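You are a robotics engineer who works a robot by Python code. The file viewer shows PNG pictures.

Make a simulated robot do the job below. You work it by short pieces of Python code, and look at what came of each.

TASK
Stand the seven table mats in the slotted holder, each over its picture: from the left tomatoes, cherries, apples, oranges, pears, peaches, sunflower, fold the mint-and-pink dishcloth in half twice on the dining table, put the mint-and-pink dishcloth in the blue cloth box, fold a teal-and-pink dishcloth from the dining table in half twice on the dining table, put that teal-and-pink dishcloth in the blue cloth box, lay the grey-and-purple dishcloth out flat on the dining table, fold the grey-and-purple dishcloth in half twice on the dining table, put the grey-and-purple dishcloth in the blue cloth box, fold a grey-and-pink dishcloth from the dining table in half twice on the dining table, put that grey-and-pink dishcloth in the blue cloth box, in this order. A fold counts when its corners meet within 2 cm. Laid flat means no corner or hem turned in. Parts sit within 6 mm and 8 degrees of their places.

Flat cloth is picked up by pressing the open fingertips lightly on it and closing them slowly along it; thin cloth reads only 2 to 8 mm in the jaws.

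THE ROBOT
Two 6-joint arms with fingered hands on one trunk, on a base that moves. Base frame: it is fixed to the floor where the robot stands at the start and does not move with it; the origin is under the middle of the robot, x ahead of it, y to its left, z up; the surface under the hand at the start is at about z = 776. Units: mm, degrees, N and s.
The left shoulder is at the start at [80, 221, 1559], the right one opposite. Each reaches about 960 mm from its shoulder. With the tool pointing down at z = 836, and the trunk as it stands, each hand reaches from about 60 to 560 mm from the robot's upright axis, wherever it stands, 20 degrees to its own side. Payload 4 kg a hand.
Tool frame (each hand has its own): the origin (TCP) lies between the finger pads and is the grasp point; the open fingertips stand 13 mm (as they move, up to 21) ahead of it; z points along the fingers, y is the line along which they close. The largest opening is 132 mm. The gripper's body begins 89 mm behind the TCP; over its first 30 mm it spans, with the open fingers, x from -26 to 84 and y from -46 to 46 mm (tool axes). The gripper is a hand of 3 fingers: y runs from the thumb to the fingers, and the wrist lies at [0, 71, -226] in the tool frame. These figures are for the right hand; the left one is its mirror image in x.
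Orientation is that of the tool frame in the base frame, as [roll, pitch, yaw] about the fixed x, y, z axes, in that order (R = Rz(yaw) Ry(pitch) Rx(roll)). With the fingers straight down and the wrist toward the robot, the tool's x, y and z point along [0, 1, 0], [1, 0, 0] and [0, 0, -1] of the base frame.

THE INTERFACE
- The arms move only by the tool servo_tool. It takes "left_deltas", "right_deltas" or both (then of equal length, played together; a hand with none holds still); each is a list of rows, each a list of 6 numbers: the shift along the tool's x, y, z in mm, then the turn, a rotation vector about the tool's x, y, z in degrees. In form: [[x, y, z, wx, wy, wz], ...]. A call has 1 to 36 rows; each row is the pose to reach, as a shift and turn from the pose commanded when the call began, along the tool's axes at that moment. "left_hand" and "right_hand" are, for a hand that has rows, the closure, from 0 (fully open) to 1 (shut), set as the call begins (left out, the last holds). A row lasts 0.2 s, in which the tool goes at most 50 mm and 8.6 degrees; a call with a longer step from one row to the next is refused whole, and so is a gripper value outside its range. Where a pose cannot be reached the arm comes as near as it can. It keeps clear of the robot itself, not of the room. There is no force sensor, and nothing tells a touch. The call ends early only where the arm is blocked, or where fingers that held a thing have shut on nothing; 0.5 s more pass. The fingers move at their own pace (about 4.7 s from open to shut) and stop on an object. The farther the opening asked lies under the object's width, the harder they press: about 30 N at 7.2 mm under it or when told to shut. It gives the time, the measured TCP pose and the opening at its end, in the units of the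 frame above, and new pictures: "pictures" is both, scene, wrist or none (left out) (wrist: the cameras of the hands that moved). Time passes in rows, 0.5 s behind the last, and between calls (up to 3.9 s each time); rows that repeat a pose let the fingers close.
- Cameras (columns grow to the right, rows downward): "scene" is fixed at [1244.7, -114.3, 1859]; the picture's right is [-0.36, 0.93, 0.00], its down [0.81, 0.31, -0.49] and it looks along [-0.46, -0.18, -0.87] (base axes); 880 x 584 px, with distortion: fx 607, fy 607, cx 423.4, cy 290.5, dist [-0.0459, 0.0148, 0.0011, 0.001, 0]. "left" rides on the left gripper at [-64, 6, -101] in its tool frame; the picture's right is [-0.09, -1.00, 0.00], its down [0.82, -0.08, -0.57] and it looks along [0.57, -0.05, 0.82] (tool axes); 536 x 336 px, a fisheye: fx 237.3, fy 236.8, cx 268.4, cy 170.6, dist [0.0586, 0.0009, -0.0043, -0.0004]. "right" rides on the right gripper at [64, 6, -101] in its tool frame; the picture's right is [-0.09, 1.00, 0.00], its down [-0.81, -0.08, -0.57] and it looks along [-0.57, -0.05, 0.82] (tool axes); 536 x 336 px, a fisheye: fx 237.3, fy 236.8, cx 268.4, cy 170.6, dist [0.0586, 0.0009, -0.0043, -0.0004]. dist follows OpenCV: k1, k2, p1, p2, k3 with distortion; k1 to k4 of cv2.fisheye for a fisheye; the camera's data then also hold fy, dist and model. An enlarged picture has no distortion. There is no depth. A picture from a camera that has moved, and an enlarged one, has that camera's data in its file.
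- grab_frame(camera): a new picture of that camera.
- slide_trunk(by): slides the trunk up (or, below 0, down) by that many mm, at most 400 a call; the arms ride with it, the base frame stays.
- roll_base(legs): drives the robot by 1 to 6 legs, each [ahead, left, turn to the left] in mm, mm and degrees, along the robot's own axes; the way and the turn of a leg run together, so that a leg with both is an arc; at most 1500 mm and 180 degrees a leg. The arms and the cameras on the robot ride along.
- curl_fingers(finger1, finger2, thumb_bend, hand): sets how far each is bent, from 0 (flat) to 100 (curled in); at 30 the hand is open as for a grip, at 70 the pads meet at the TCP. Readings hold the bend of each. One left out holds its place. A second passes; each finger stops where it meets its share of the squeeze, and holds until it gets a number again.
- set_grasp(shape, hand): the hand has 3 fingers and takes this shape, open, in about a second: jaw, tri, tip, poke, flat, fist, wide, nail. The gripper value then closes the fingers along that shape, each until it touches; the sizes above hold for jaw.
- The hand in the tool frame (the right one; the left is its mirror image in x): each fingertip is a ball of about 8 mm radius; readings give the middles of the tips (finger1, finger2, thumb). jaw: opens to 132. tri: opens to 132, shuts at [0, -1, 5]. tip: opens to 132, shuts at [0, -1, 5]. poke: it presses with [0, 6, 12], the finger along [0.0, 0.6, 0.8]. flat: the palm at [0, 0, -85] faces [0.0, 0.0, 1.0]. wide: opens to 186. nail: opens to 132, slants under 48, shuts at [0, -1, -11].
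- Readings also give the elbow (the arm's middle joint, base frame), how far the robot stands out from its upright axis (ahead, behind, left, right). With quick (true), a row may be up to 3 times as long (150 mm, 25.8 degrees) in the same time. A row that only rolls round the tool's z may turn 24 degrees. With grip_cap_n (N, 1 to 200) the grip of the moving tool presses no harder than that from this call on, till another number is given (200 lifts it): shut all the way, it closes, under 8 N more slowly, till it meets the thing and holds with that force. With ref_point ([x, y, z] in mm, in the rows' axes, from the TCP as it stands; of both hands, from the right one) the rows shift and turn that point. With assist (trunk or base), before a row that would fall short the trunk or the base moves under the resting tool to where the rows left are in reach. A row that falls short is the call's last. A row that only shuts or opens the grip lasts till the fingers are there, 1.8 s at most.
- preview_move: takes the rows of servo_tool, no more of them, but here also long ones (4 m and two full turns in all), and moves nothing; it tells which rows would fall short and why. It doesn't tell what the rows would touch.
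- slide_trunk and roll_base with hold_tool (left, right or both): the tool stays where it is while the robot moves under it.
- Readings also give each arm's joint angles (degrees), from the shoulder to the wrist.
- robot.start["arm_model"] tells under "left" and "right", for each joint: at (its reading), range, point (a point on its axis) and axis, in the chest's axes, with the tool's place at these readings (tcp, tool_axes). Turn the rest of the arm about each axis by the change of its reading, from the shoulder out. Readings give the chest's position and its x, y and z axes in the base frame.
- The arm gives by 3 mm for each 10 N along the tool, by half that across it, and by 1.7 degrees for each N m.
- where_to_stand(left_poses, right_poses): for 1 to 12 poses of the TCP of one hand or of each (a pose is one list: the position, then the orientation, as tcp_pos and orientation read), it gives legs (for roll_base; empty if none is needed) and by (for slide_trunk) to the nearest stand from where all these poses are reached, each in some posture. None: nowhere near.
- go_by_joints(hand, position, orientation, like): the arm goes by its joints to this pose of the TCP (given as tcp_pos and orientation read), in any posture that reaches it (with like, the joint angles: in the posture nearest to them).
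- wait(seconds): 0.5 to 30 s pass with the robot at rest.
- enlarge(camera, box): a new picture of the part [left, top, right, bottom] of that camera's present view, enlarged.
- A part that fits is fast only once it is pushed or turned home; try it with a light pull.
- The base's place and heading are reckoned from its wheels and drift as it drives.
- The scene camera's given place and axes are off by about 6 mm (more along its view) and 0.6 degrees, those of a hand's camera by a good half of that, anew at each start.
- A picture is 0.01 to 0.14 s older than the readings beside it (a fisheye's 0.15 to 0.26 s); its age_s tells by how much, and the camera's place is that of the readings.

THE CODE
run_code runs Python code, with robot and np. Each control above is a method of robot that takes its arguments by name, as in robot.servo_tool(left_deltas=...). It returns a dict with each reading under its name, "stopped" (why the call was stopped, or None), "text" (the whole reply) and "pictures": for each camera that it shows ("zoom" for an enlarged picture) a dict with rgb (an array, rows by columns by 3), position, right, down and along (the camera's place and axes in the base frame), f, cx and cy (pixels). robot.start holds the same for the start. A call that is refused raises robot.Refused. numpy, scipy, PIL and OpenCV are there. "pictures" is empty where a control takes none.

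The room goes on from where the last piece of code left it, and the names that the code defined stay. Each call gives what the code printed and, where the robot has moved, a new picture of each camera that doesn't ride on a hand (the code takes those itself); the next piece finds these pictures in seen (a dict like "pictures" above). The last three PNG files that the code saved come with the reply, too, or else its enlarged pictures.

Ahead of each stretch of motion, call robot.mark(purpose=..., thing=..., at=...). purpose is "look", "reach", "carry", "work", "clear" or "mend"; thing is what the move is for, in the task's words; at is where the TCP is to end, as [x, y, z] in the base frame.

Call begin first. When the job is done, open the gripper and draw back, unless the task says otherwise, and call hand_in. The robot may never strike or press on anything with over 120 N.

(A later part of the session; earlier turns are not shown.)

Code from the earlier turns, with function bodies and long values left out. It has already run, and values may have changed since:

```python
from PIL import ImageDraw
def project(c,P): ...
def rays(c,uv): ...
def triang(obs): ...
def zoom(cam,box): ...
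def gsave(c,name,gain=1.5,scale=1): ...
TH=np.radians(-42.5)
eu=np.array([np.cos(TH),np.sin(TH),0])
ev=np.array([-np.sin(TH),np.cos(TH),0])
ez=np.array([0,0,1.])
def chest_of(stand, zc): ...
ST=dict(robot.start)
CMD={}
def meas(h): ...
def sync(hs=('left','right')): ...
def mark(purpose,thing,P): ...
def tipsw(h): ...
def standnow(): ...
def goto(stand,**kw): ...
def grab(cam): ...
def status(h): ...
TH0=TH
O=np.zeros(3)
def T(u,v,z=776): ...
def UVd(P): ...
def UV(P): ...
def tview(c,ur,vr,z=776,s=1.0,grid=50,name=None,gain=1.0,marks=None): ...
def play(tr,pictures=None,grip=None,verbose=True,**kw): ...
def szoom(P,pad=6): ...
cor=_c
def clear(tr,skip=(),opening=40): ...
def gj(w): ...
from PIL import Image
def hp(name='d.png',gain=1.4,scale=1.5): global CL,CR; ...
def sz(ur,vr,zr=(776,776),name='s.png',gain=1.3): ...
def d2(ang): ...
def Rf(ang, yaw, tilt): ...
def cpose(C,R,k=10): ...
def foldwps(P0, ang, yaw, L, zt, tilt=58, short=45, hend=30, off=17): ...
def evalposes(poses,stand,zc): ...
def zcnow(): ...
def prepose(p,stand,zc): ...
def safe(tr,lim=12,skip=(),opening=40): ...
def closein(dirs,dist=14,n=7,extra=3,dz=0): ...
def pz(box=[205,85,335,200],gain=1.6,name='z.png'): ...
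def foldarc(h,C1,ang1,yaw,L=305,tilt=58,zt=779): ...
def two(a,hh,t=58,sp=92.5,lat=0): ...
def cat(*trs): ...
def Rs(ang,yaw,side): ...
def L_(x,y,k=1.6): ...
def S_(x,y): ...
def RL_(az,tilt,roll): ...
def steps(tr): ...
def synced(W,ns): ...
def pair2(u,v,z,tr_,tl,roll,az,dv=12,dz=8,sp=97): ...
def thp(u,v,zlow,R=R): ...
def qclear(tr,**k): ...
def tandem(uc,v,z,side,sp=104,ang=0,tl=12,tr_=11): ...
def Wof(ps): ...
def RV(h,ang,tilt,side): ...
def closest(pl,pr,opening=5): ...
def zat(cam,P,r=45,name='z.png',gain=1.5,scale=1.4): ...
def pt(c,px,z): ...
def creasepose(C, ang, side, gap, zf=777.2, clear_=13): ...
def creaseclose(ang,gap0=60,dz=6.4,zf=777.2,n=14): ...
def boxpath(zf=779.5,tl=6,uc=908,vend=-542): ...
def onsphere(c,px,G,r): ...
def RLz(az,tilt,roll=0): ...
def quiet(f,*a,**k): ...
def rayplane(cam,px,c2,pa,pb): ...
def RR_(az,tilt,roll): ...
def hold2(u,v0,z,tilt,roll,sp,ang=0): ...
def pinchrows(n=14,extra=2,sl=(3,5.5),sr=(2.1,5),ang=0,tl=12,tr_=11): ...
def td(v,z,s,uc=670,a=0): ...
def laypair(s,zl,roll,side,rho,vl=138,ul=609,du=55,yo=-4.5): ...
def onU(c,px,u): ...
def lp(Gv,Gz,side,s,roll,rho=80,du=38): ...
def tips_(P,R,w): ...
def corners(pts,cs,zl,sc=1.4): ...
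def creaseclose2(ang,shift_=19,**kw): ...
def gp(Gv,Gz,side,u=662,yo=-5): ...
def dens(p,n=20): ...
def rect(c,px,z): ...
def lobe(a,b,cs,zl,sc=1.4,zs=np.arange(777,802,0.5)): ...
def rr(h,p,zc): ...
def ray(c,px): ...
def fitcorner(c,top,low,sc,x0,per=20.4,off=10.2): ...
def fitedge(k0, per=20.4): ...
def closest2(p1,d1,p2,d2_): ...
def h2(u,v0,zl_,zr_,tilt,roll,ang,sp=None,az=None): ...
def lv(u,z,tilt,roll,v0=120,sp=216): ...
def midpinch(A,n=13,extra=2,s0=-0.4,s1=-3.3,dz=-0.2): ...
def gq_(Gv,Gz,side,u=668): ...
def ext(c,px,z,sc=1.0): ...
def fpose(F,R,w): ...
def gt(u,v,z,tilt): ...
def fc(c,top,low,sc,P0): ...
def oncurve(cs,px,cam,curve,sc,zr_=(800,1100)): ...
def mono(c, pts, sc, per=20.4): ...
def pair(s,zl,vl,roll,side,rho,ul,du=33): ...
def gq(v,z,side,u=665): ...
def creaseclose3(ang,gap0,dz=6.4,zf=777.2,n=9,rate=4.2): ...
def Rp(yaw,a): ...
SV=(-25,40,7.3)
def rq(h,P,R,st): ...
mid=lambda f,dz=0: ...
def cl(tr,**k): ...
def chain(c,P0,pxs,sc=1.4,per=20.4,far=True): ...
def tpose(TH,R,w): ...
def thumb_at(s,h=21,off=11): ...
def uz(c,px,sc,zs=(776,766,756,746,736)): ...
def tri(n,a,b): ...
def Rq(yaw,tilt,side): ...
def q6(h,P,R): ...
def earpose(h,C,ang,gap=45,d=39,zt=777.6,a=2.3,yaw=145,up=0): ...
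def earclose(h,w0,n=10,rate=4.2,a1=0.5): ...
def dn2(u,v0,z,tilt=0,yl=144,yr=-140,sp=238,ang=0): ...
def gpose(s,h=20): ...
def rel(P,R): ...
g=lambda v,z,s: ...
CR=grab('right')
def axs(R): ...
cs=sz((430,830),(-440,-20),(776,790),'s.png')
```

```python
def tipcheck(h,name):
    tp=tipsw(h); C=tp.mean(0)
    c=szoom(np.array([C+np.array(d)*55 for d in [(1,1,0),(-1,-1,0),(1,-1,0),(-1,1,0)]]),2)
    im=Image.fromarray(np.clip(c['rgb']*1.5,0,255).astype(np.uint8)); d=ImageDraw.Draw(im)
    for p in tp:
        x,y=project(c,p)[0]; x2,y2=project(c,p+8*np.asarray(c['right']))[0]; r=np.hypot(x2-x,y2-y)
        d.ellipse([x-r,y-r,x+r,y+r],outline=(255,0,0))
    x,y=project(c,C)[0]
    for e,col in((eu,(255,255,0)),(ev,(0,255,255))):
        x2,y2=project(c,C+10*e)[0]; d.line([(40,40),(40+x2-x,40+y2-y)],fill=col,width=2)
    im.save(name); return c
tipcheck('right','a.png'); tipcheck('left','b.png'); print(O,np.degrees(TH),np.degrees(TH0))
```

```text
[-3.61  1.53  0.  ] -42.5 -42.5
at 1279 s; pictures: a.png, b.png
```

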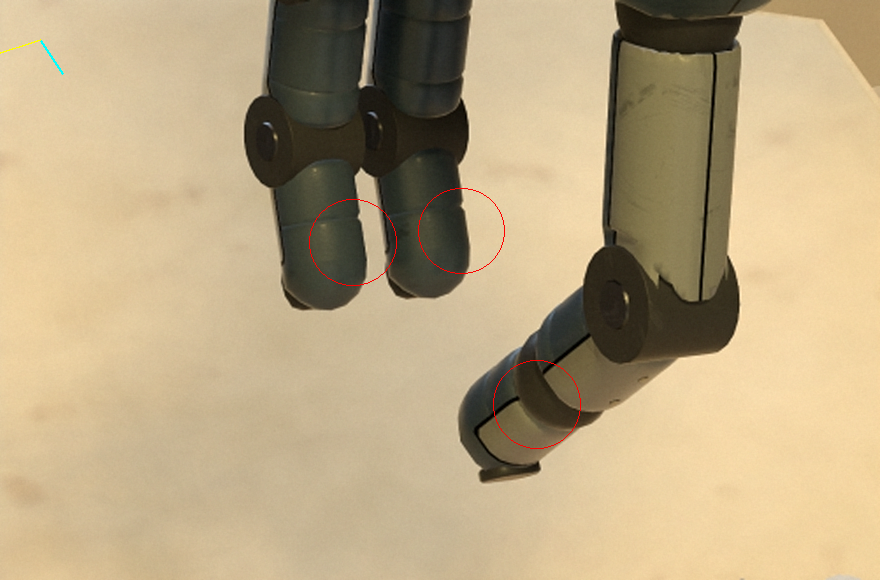

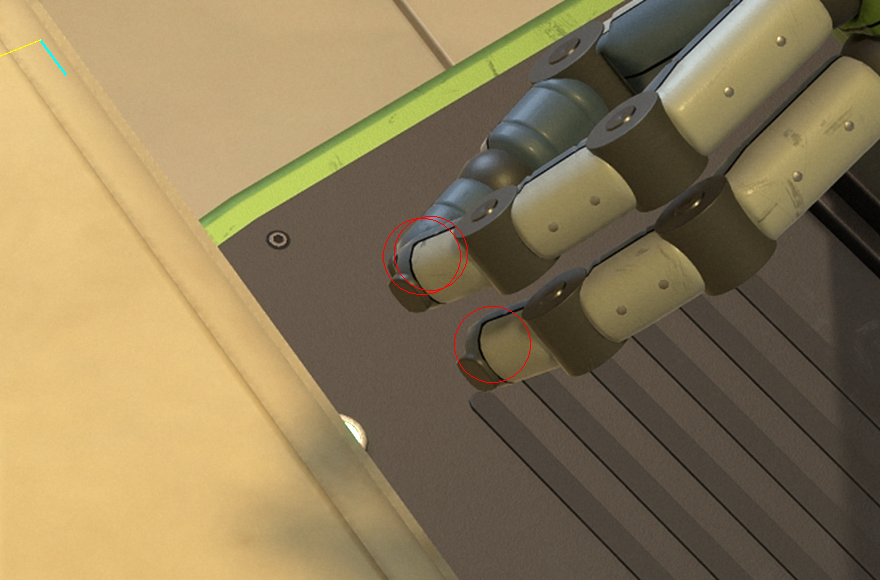

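```python
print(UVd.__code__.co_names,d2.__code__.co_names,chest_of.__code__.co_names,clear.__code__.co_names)
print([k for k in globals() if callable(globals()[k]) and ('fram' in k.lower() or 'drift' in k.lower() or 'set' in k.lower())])
def reframe(dlt,Pw,shift):
    global TH,eu,ev,O
    old=UV(Pw); TH=TH-np.radians(dlt)
    eu=np.array([np.cos(TH),np.sin(TH),0]); ev=np.array([-np.sin(TH),np.cos(TH),0])
    O=Pw-(old[0]+shift[0])*eu-(old[1]+shift[1])*ev; O[2]=0
print(eu,ev,np.cos(TH),np.sin(TH))
reframe(0.88,tipsw('left').mean(0),(0.5,0.5))
print(standnow(),UV(meas('right')[0]),UV(meas('left')[0]))
tipcheck('right','a.png')
CR=grab('right'); tview(CR,(420,840),(-450,0),z=778,s=2,grid=50,name='t.png',gain=1.3);
```

```text
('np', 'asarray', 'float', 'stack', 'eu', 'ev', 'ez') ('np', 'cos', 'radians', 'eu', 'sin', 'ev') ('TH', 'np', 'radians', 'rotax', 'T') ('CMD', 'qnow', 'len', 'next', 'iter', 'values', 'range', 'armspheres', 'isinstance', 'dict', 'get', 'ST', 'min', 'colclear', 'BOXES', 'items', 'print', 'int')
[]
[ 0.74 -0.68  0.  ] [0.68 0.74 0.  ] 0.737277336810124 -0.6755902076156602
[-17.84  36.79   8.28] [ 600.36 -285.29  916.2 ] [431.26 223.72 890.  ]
at 1279 s; pictures: a.png, t.png
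```

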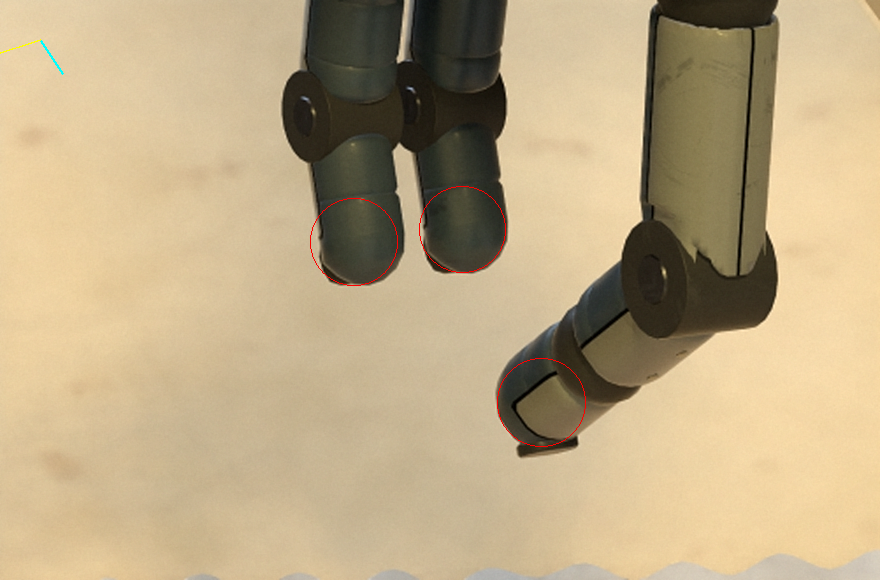

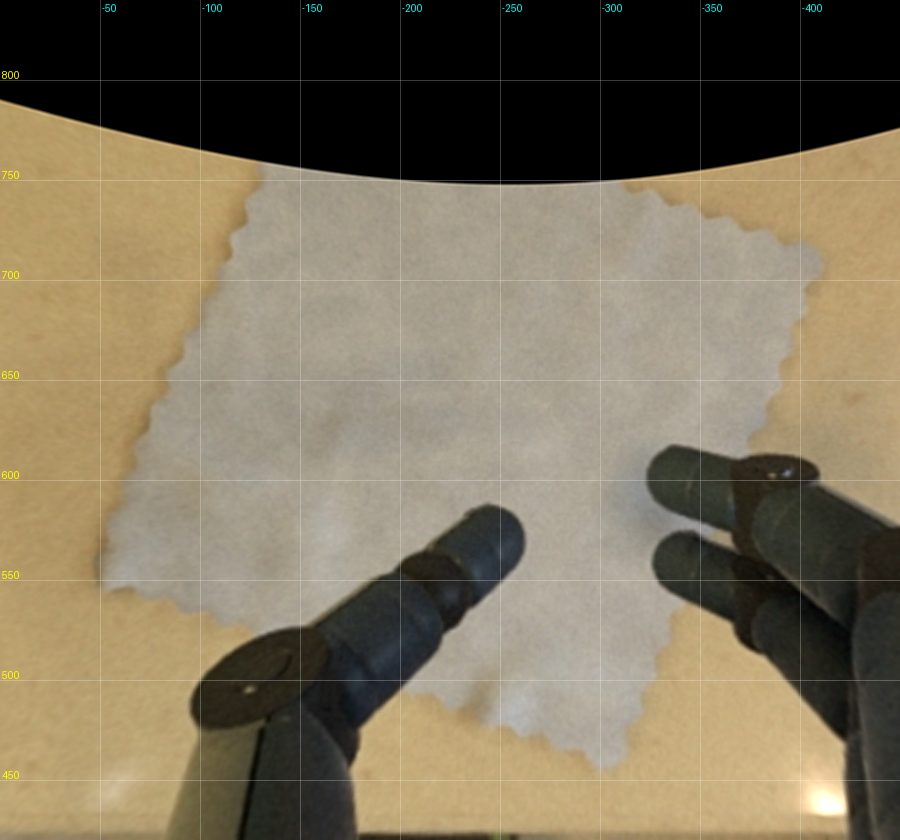

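```python
sync()
C1=np.array([457,-310.]); C2=np.array([547,-50.]); t_=(C2-C1)/np.linalg.norm(C2-C1); n_=np.array([t_[1],-t_[0]])
AG=np.degrees(np.arctan2(n_[1],n_[0])); pp_=C1+105*t_+24*n_; print(AG,pp_)
Rq=Rp(-90+AG,-0.8)
W={'right':[(T(*pp_,835)+eu*8-ev*6,Rp(-90+AG*0.85,-0.8)),(T(*pp_,801),Rq),(T(*pp_,791),Rq)]}
tr=synced(W,[4,2,2]); print(safe(tr,lim=0))
mark('reach','grey-and-pink dishcloth',W['right'][-1][0])
play(tr,grip={'right':gj(33)}); status('right')
hp('d.png')
```

```text
-19.093492000485615 [ 514.03 -218.63]
clear: {'col left': 39, 'table right': 36}
True
right at [ 513.84 -218.05  792.6 ] err [-0.19  0.58  1.6 ] ang [-0.1  -0.    0.03] w 31.2 t 1281.0
right tips [[12.1, 24.6, 6.5], [-12.3, 23.8, 4.8], [-0.4, -24.9, 4.1]] low z [778.49 780.17 779.11] bend [60.0, 60.0, 61.0]
at 1281 s; pictures: scene, d.png
```

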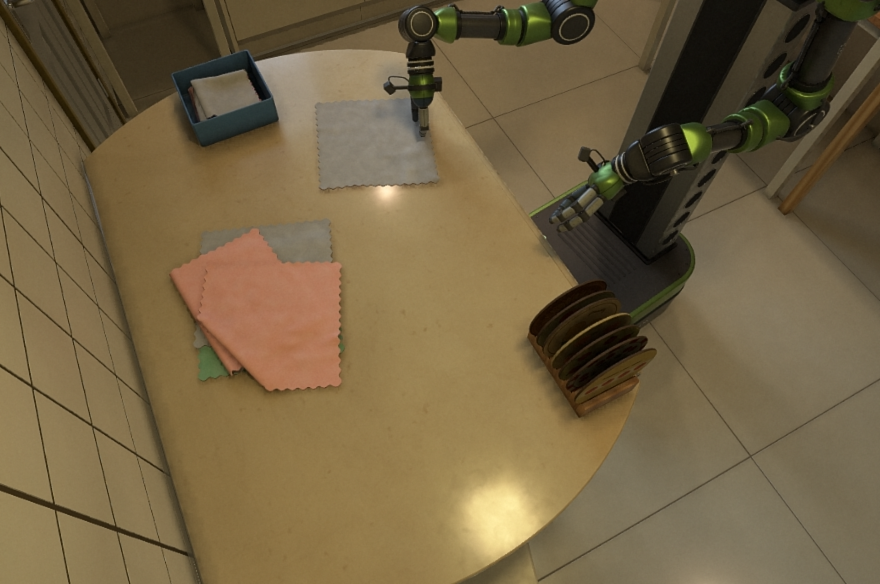

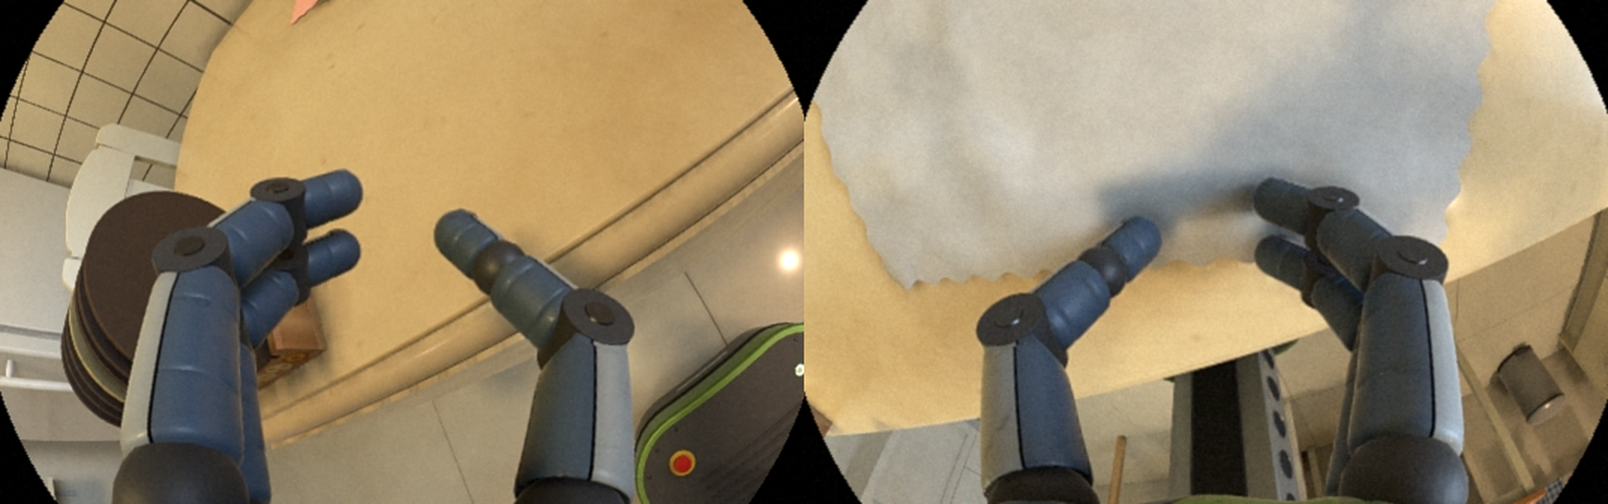

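```python
P0=CMD['right'][0]
rows=[(P0,Rp(-90+AG,-0.8+(-2.7+0.8)*min(1,(i+1)/9)**1.3)) for i in range(11)]
play({'right':rows},grip={'right':1},grip_cap_n=7); status('right')
hp('d.png'); sz((440,600),(-320,-120),(776,830),'s.png');
```

```text
right at [ 514.21 -217.57  793.4 ] err [0.18 1.06 2.4 ] ang [ 0.3  -0.    0.03] w 0.0 t 1283.3
right tips [[12.3, 6.6, 6.6], [-12.0, 6.1, 6.5], [-0.5, -8.7, 4.6]] low z [779.08 779.16 779.44] bend [70.0, 70.0, 70.0]
at 1284 s; pictures: scene, d.png, s.png
```

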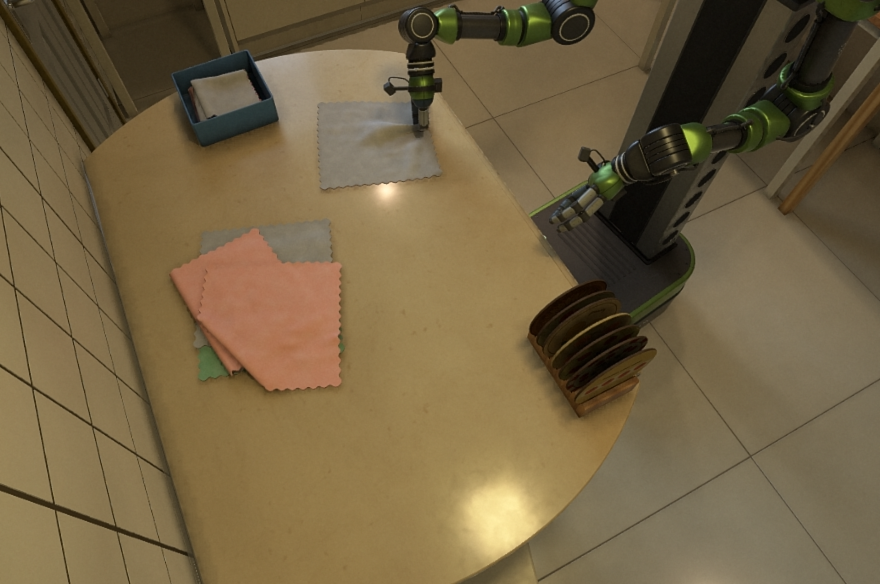

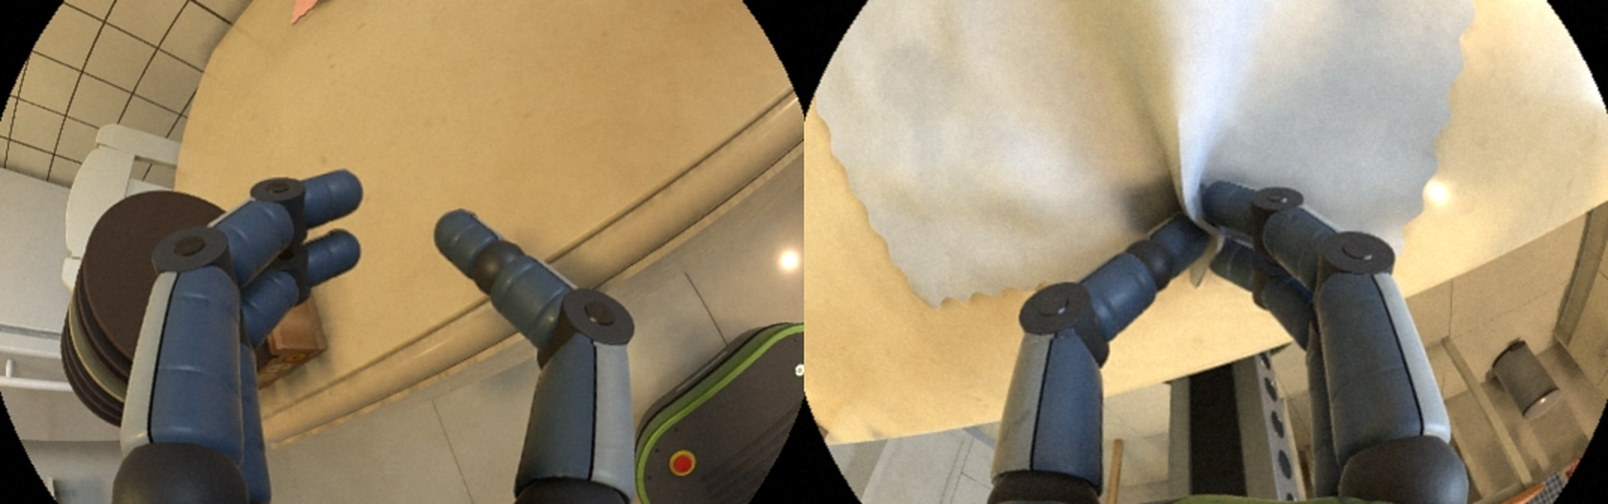

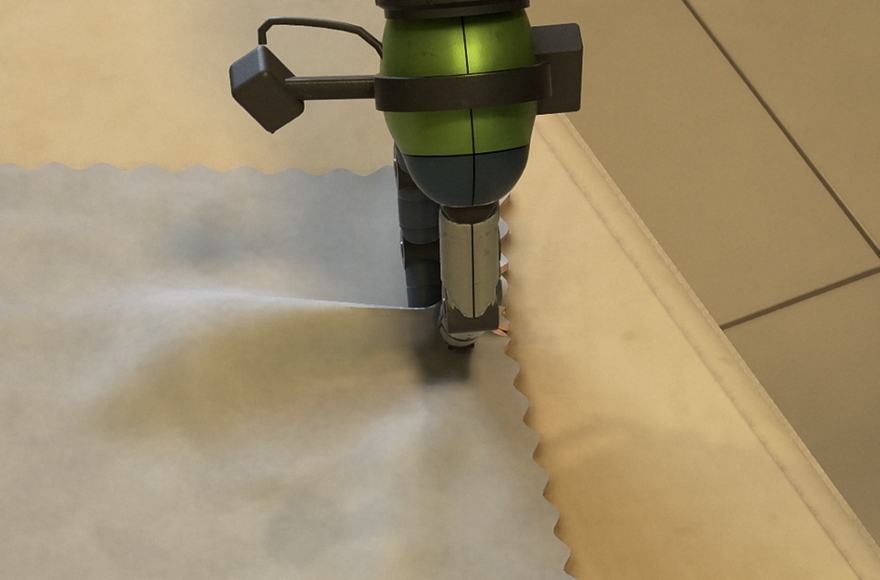

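```python
P0,R0=CMD['right']; L0=CMD['left']
W={'right':[(P0+ez*18+eu*2,R0),(T(530,-212,870),Rp(-108,-2)),(T(548,-180,950),Rp(-104,0)),(T(556,-95,1008),Rp(-100,0))],
   'left':[L0,(T(425,180,892),RL_(-5,62,36)),(T(420,110,892),RL_(-14,68,18)),(T(425,30,888),RL_(-24,72,0))]}
tr=synced(W,[2,3,3,4]); print(safe(tr,lim=10,opening=60),{k:round(v) for k,v in cl(tr).items() if v<80})
mark('work','grey-and-pink dishcloth',W['right'][-1][0])
play(tr,grip={'right':1,'left':gj(56)},grip_cap_n=12); status('right')
```

```text
clear: {'col left': 39, 'table right': 40}
True {'col left': 40, 'table right': 40}
right at [ 555.26  -94.15 1008.8 ] err [-0.74  0.85  0.8 ] ang [0.2  0.2  0.02] w 0.0 t 1286.7
left at [424.8   30.36 888.1 ] err [-0.2   0.36  0.1 ] ang [-0.09 -0.1   0.07] w 55.7 t 1286.7
right tips [[12.0, 6.2, 6.0], [-12.0, 6.1, 6.5], [-0.5, -8.7, 4.6]] low z [994.82 994.24 995.23] bend [70.0, 71.0, 70.0]
at 1287 s; pictures: scene
```

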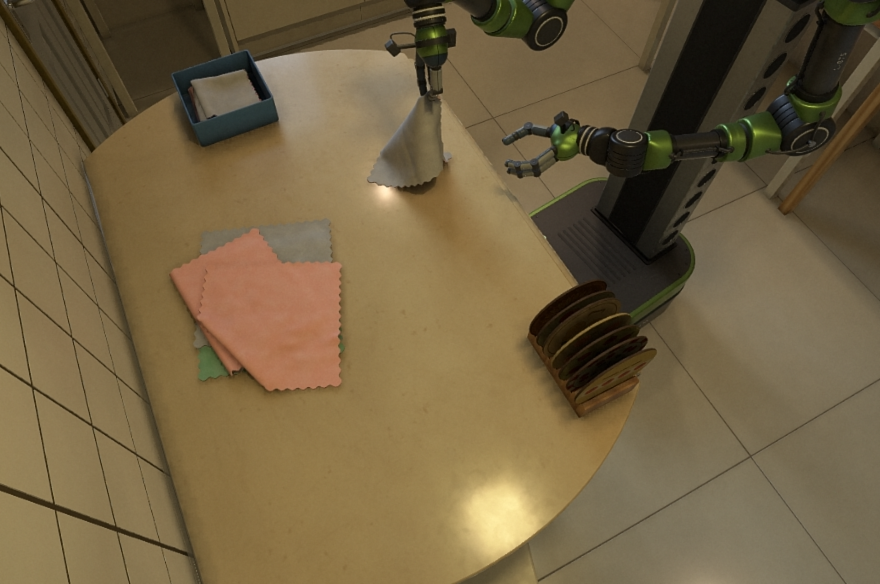

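```python
hp('d.png'); cs=sz((480,700),(-220,20),(776,1020),'s.png');
```

```text
at 1288 s; pictures: d.png, s.png
```

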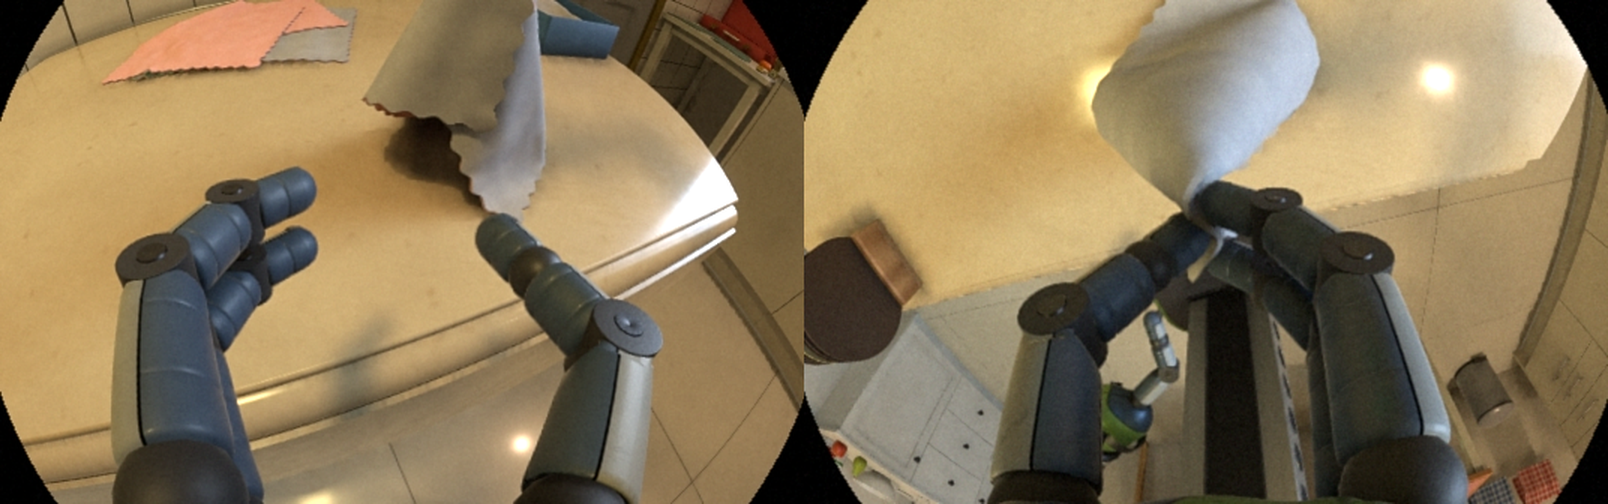

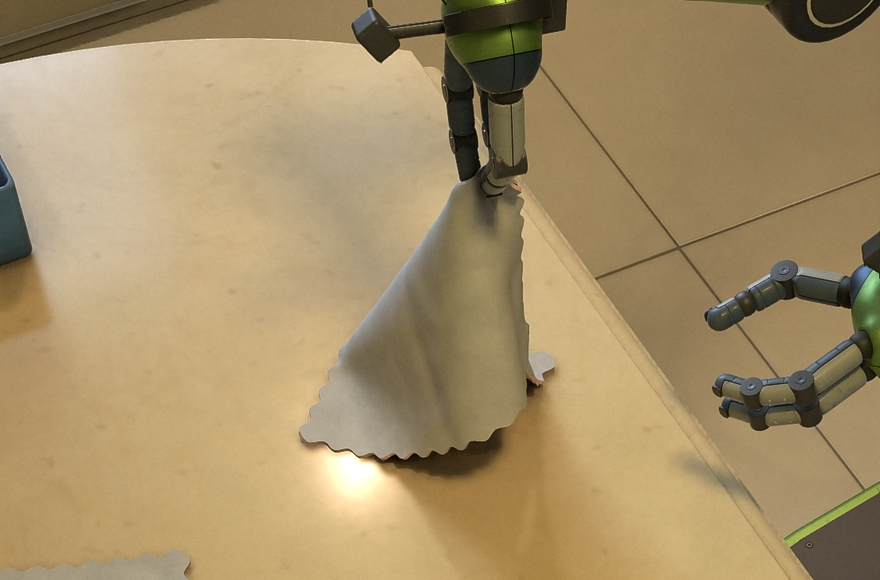

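```python
z=zoom('left',[250,0,390,140]); gsave(z,'a.png',1.6,1.4); zl=cor(z,'left'); print(z['rgb'].shape)
cs=sz((520,620),(-130,-30),(790,900),'s.png',1.5)
```

```text
(536, 536, 3)
at 1288 s; pictures: a.png, s.png
```

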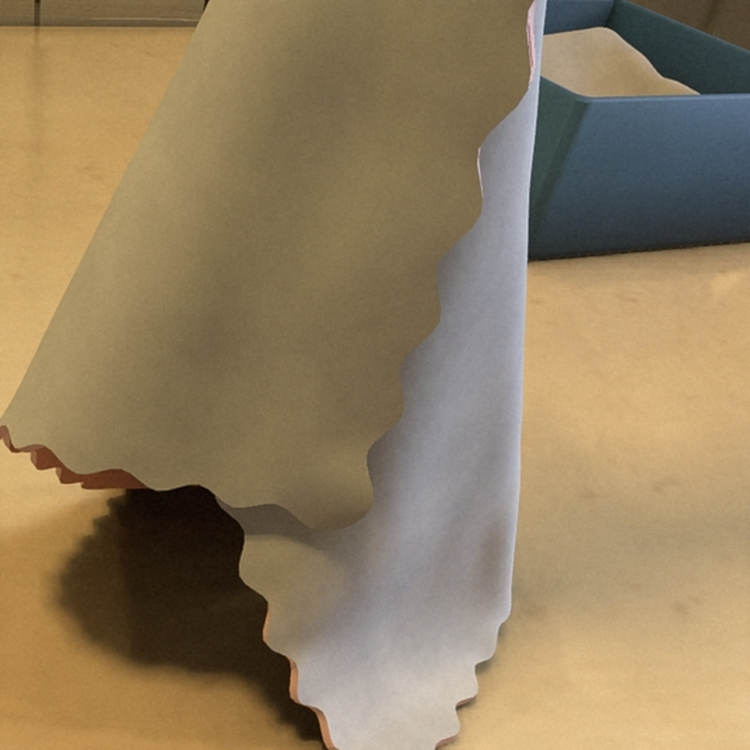

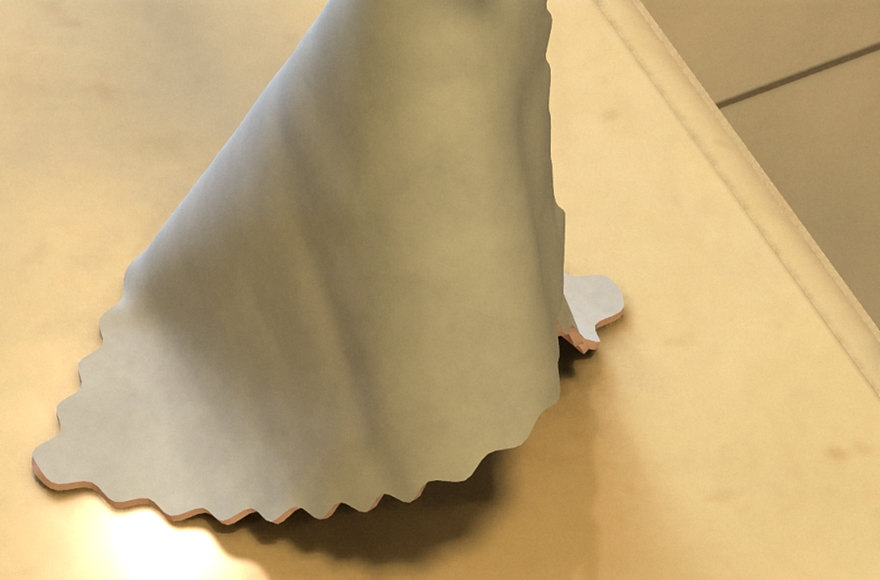

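```python
Lp=[(352,524),(240,506),(165,491),(88,476),(20,448)]
Sp=[(557,400),(520,447),(463,482),(410,502),(367,510),(322,518),(273,522)]
for a in Lp:
    out=[]
    for b in Sp:
        P,res=triang([(zl,np.array(a)/1.4),(cs,np.array(b,float))]); out.append((round(res[0]*2,1),b,UV(P).round(0).tolist()))
    print(a,sorted(out)[:2])
```

```text
(352, 524) [(np.float64(50.9), (557, 400), [537.0, -72.0, 824.0]), (np.float64(63.5), (520, 447), [549.0, -76.0, 812.0])]
(240, 506) [(np.float64(29.6), (557, 400), [547.0, -52.0, 833.0]), (np.float64(40.7), (520, 447), [560.0, -56.0, 821.0])]
(165, 491) [(np.float64(16.3), (557, 400), [553.0, -38.0, 840.0]), (np.float64(22.7), (273, 522), [635.0, -81.0, 782.0])]
(88, 476) [(np.float64(3.2), (557, 400), [558.0, -24.0, 848.0]), (np.float64(4.0), (273, 522), [641.0, -60.0, 794.0])]
(20, 448) [(np.float64(0.6), (367, 510), [622.0, -29.0, 821.0]), (np.float64(2.7), (520, 447), [577.0, -13.0, 847.0])]
at 1288 s; pictures: none, as the robot has not moved
```

```python
P4,_=triang([(zl,np.array((88,476))/1.4),(cs,np.array((557,400.)))])
for far in (True,False): print(far,chain(zl,P4,[(165,491),(245,506),(352,522),(401,410),(440,310),(482,200),(528,75)],far=far).tolist())
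zc=zcnow(); st=standnow()
for v in (-60,20,100,160):
    print(v,'R',[(y,q6('right',(556,v,1005),Rp(y,0))) for y in (-130,-145,-160,-175)])
    print(v,'L',[(a,rq('left',(530,v+20,850),RL_(a,75,0),st) is not None,q6('left',(530,v+20,850),RL_(a,75,0))) for a in (0,15,30,45,60)])
```

```text
True [[548.0, -42.0, 849.0], [538.0, -60.0, 848.0], [522.0, -80.0, 850.0], [528.0, -90.0, 874.0], [533.0, -95.0, 893.0], [538.0, -101.0, 912.0], [542.0, -105.0, 931.0]]
False [[548.0, -42.0, 849.0], [536.0, -58.0, 850.0], [519.0, -78.0, 852.0], [526.0, -87.0, 875.0], [529.0, -91.0, 895.0], [528.0, -92.0, 915.0], [526.0, -90.0, 936.0]]
-60 R [(-130, [-100, 150]), (-145, [-96, 162]), (-160, [-94, 174]), (-175, [-94, -173])]
-60 L [(0, True, [-3, 67]), (15, False, [-20, -174]), (30, True, [-39, -165]), (45, True, [-56, -156]), (60, False, None)]
20 R [(-130, [-96, 156]), (-145, [-93, 169]), (-160, [-92, -178]), (-175, [-93, -165])]
20 L [(0, True, [-13, 23]), (15, False, [-12, 176]), (30, False, [-33, -171]), (45, True, [-50, -164]), (60, True, [-65, -156])]
100 R [(-130, [-91, 162]), (-145, [-89, 176]), (-160, [-90, -171]), (-175, [-92, -158])]
100 L [(0, True, [-26, 14]), (15, True, [-3, 96]), (30, False, [-23, -176]), (45, False, [-43, -169]), (60, True, [-59, -163])]
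160 R [(-130, [-88, 166]), (-145, [-87, -180]), (-160, [-88, -166]), (-175, [-91, -153])]
160 L [(0, True, [-37, 10]), (15, True, [-11, 23]), (30, False, [-14, 179]), (45, False, [-36, -172]), (60, True, [-53, -166])]
at 1288 s; pictures: none, as the robot has not moved
```

```python
W={'right':[(T(556,-20,1006),Rp(-118,0)),(T(552,66,1004),Rp(-135,0))],
   'left':[(T(420,85,888),RL_(-17,73,0)),(T(418,135,888),RL_(-10,74,0))]}
tr=synced(W,[4,5]); print(safe(tr,lim=10,opening=60),{k:round(v) for k,v in cl(tr).items() if v<80}, q6('right',(552,66,1004),Rp(-135,0)))
mark('work','grey-and-pink dishcloth',W['right'][-1][0])
play(tr); status('right')
```

```text
clear: {}
True {'col left': 63} [-92, 164]
right at [ 551.18   66.68 1004.7 ] err [-0.82  0.68  0.7 ] ang [ 0.2   0.1  -0.18] w 0.0 t 1291.0
left at [417.54 136.32 888.2 ] err [-0.46  1.32  0.2 ] ang [-0.16 -0.   -0.16] w 55.7 t 1291.0
right tips [[12.0, 5.5, 6.0], [-12.0, 6.1, 6.5], [-0.5, -8.7, 4.6]] low z [990.7  990.16 991.13] bend [71.0, 71.0, 70.0]
at 1291 s; pictures: scene
```

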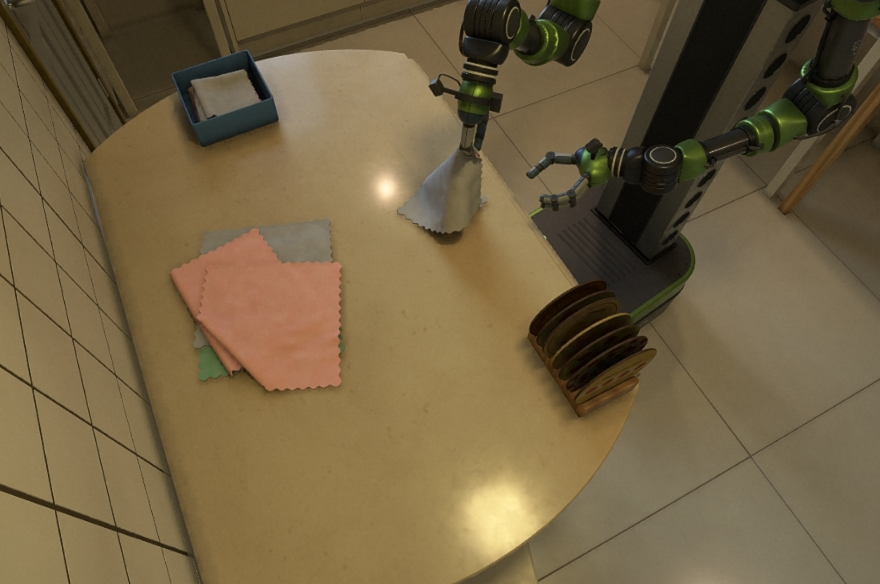

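```python
hp('d.png'); cs=sz((480,660),(-40,170),(776,940),'s.png',1.4)
zl=zat('left',T(530,90,860),70,'a.png',1.6)
```

```text
at 1293 s; pictures: d.png, s.png, a.png
```

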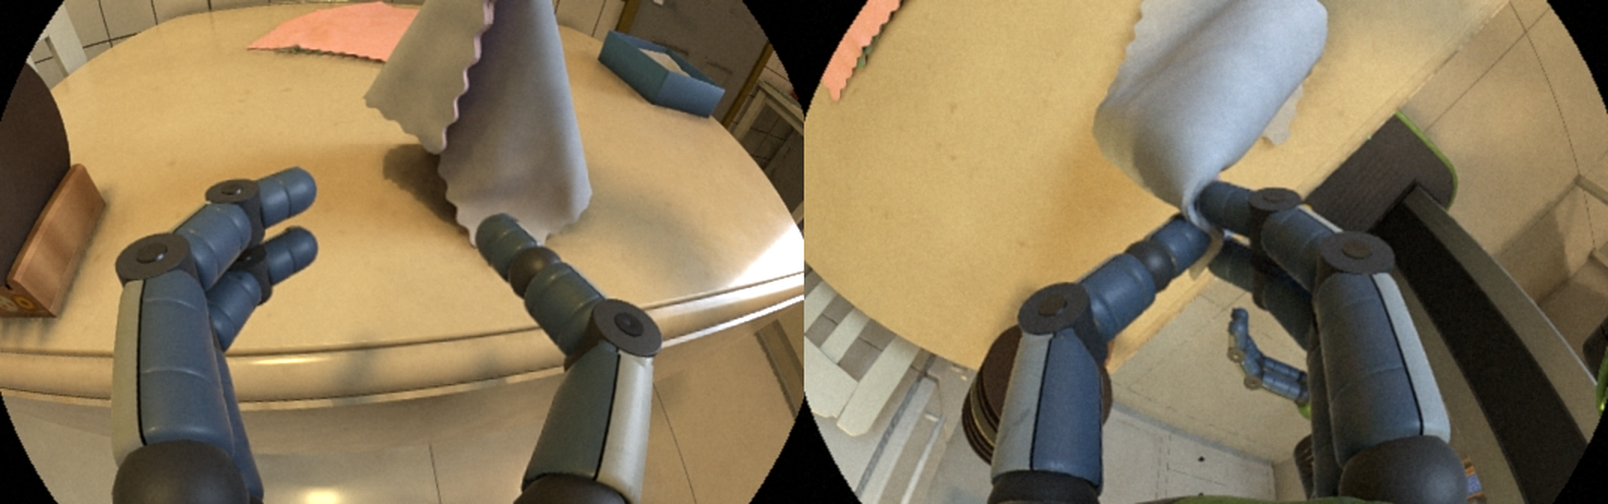

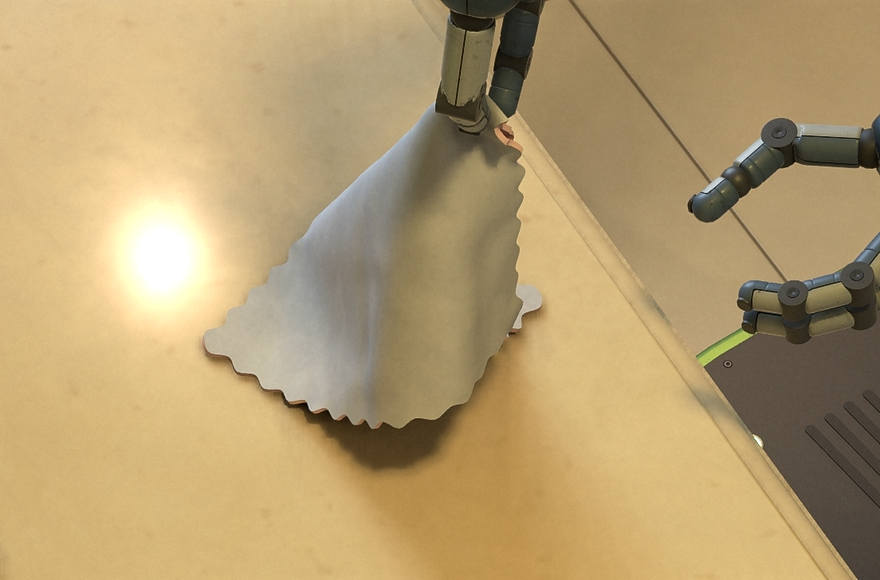

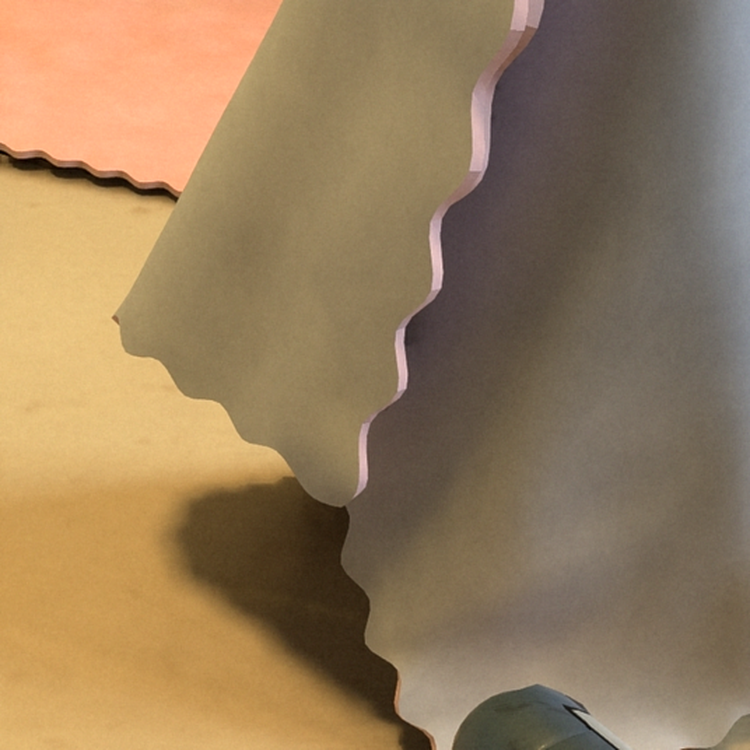

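```python
cs=sz((510,590),(60,150),(830,920),'s.png',1.5)
im=Image.open('s.png'); d=ImageDraw.Draw(im)
Lp=[(335,503),(252,441),(190,397),(132,353),(400,397),(436,292),(480,175)]
for i,a in enumerate(Lp):
    o=np.array(zl['position']); dd=rays(zl,np.array(a)/1.4)[0]
    pts=project(cs,np.array([o+dd*t for t in np.arange(170,290,5)]))
    d.line([tuple(p) for p in pts],fill=(255,0,0) if i<4 else (0,0,255),width=1); d.text(tuple(pts[4]),str(i),fill=(0,0,0))
im.save('s.png')
```

```text
at 1293 s; pictures: s.png
```

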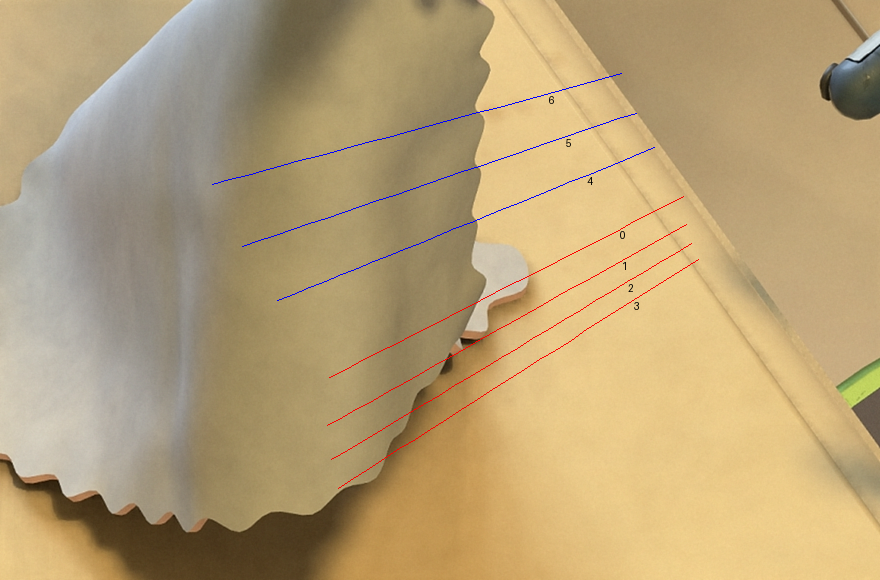

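```python
Sp=[(472,318),(438,372),(403,427),(373,478),(478,228),(480,176),(484,120)]
Q=[]
for a,b in zip(Lp,Sp):
    P,res=triang([(zl,np.array(a)/1.4),(cs,np.array(b,float))]); Q.append(UV(P)); print(a,UV(P).round(1),np.round(res,1))
Q=np.array(Q)
print(np.linalg.norm(np.diff(Q[:4],axis=0),axis=1),np.linalg.norm(np.diff(Q[4:],axis=0),axis=1))
an=Q[2]-Q[0]; an/=np.linalg.norm(an); bn=Q[6]-Q[4]; bn/=np.linalg.norm(bn); print(an,bn,an@bn,np.degrees(np.arctan2(an[1],an[0])))
an2=Q[3]-Q[1]; print(np.degrees(np.arctan2(an2[1],an2[0])))
print(UV(zl['position']))
```

```text
(335, 503) [529.2  92.8 842.1] [1.7 1.7]
(252, 441) [548.5 108.1 845.4] [1. 1.]
(190, 397) [566.5 120.2 845.5] [1.2 1.2]
(132, 353) [582.9 132.6 847.1] [1.4 1.4]
(400, 397) [525.   84.7 869.8] [1.1 1.1]
(436, 292) [525.1  82.5 890.2] [1.3 1.3]
(480, 175) [524.3  80.  910.1] [1.1 1.1]
[24.89 21.68 20.65] [20.47 20.11]
[0.8  0.59 0.07] [-0.02 -0.12  0.99] -0.01058096033258967 36.339427391954196
35.564503122293104
[340.48 153.48 976.27]
at 1293 s; pictures: none, as the robot has not moved
```

```python
Cn=np.array([524.5,89.5,844]); an=np.array([0.81,0.585,0.04]); bn=np.array([-0.02,-0.12,0.99])
G=Cn+an*20+bn*21; print(G)
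print(np.round(ST['left_joint angles']))
for tilt in (78,86):
  for roll in (0,7):
    print(tilt,roll,[(a,rq('left',G,RL_(a,tilt,roll),st)) for a in (0,6,12,18)])
print(axs(RL_(10,84,7)))
```

```text
[540.28  98.68 865.59]
[-15. -29.   0. 113.  79. -44.  14.]
78 0 [(0, [-27, -9, 92, 84, -22, 10]), (6, [-31, -9, 91, 82, -12, 14]), (12, [-35, -8, 90, 50, -2, 48]), (18, None)]
78 7 [(0, [-27, -9, 93, 70, -24, 19]), (6, [-31, -9, 93, 58, -14, 32]), (12, [-35, -8, 92, 18, -8, 75]), (18, [-39, -6, 90, -43, -10, 137])]
86 0 [(0, [-27, -9, 86, 113, -24, -23]), (6, [-31, -8, 85, 131, -15, -40]), (12, None), (18, [-40, -5, 83, -137, -13, -129])]
86 7 [(0, [-27, -9, 87, 98, -22, -15]), (6, [-31, -9, 87, 109, -12, -23]), (12, None), (18, [-40, -6, 84, -112, -10, -159])]
[[-0.12, 0.1, -0.99], [-0.16, 0.98, 0.12], [0.98, 0.17, -0.1]]
at 1293 s; pictures: none, as the robot has not moved
```

```python
Rg=RL_(8,82,7); Pg=T(*G)-Rg[:,2]*5+d2(98)*2
pre=Pg-d2(24)*42
W={'left':[(pre-d2(0)*25+ez*4,RL_(3,80,5)),(pre,Rg)]}
tr=synced(W,[3,2]); print(safe(tr,lim=10,opening=40),{k:round(v) for k,v in cl(tr).items() if v<80},rq('left',UV(pre),Rg,st),rq('left',UV(Pg),Rg,st))
mark('reach','grey-and-pink dishcloth',Pg)
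play(tr,grip={'left':gj(36)}); status('left')
hp('d.png'); cs=sz((470,590),(40,150),(830,920),'s.png',1.5)
```

```text
clear: {}
True {'col left': 74, 'table left': 62} [-39, -13, 94, 49, -2, 41] [-33, -9, 91, 76, -8, 13]
left at [496.48  83.79 866.9 ] err [-0.25  0.9   0.61] ang [ 0.02 -0.47 -0.25] w 34.6 t 1295.0
left tips [[-12.0, 24.8, 4.9], [12.6, 26.1, 5.2], [-0.4, -26.8, 5.2]] low z [872.96 848.85 854.49] bend [59.0, 59.0, 60.0]
at 1295 s; pictures: scene, d.png, s.png
```

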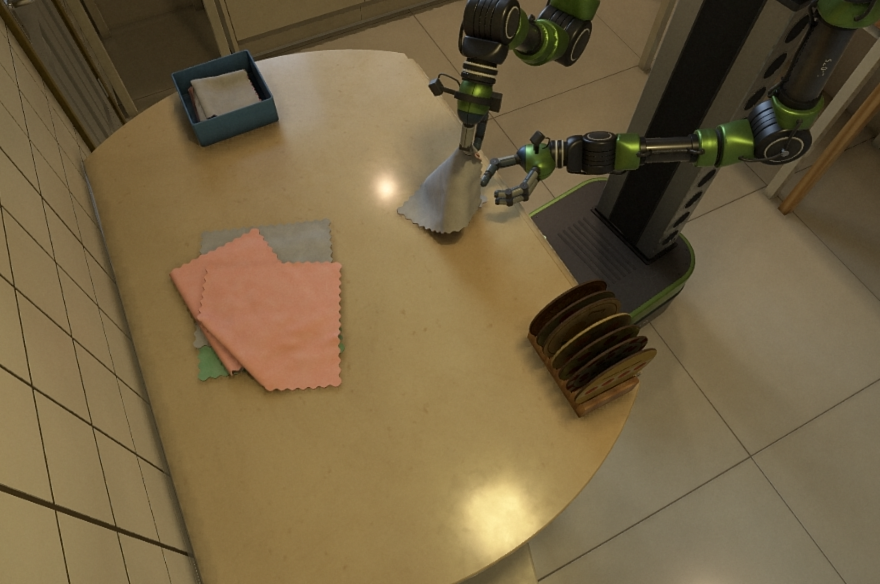

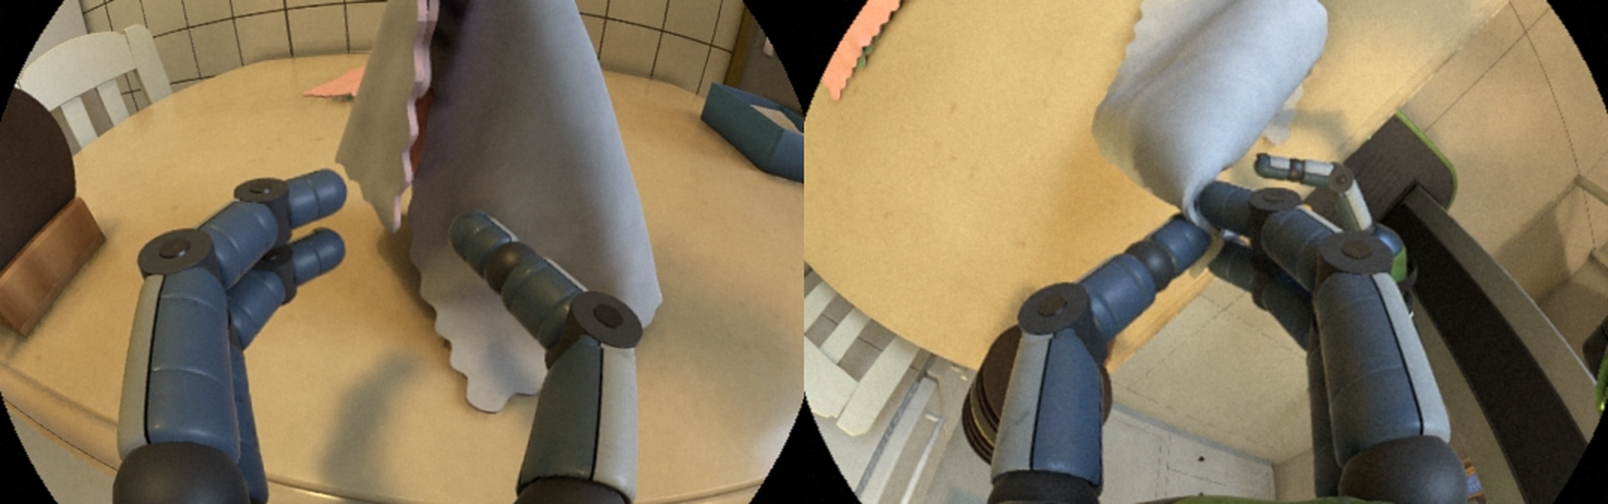

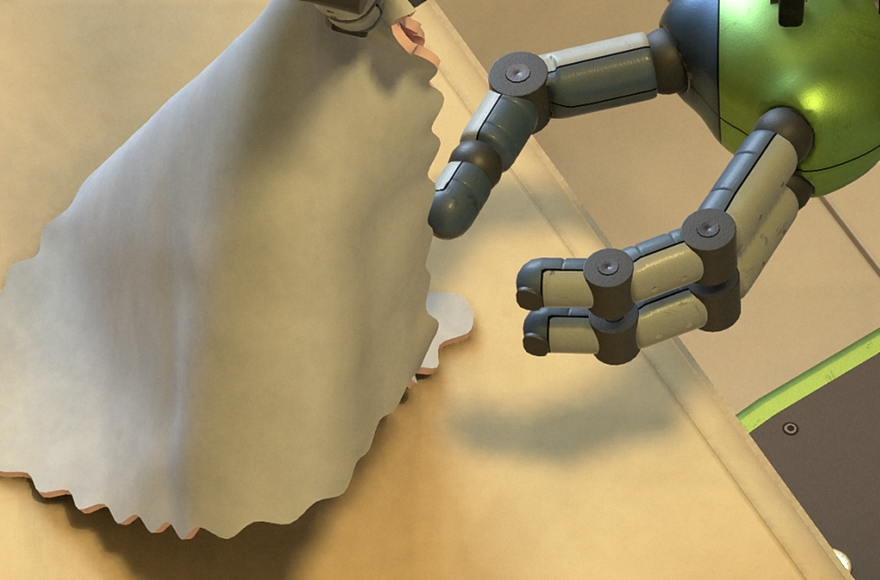

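```python
tr=synced({'left':[(Pg,Rg)]},[3]); play(tr); status('left')
hp('d.png'); cs=sz((490,590),(50,150),(830,920),'s.png',1.5)
```

```text
left at [534.68 101.31 867.3 ] err [-0.41  1.34  1.01] ang [-0.09 -0.76 -0.37] w 36.7 t 1296.1
left tips [[-12.0, 24.8, 4.9], [12.6, 26.1, 5.2], [0.3, -26.7, 4.5]] low z [873.35 849.22 854.38] bend [59.0, 59.0, 59.0]
at 1297 s; pictures: scene, d.png, s.png
```

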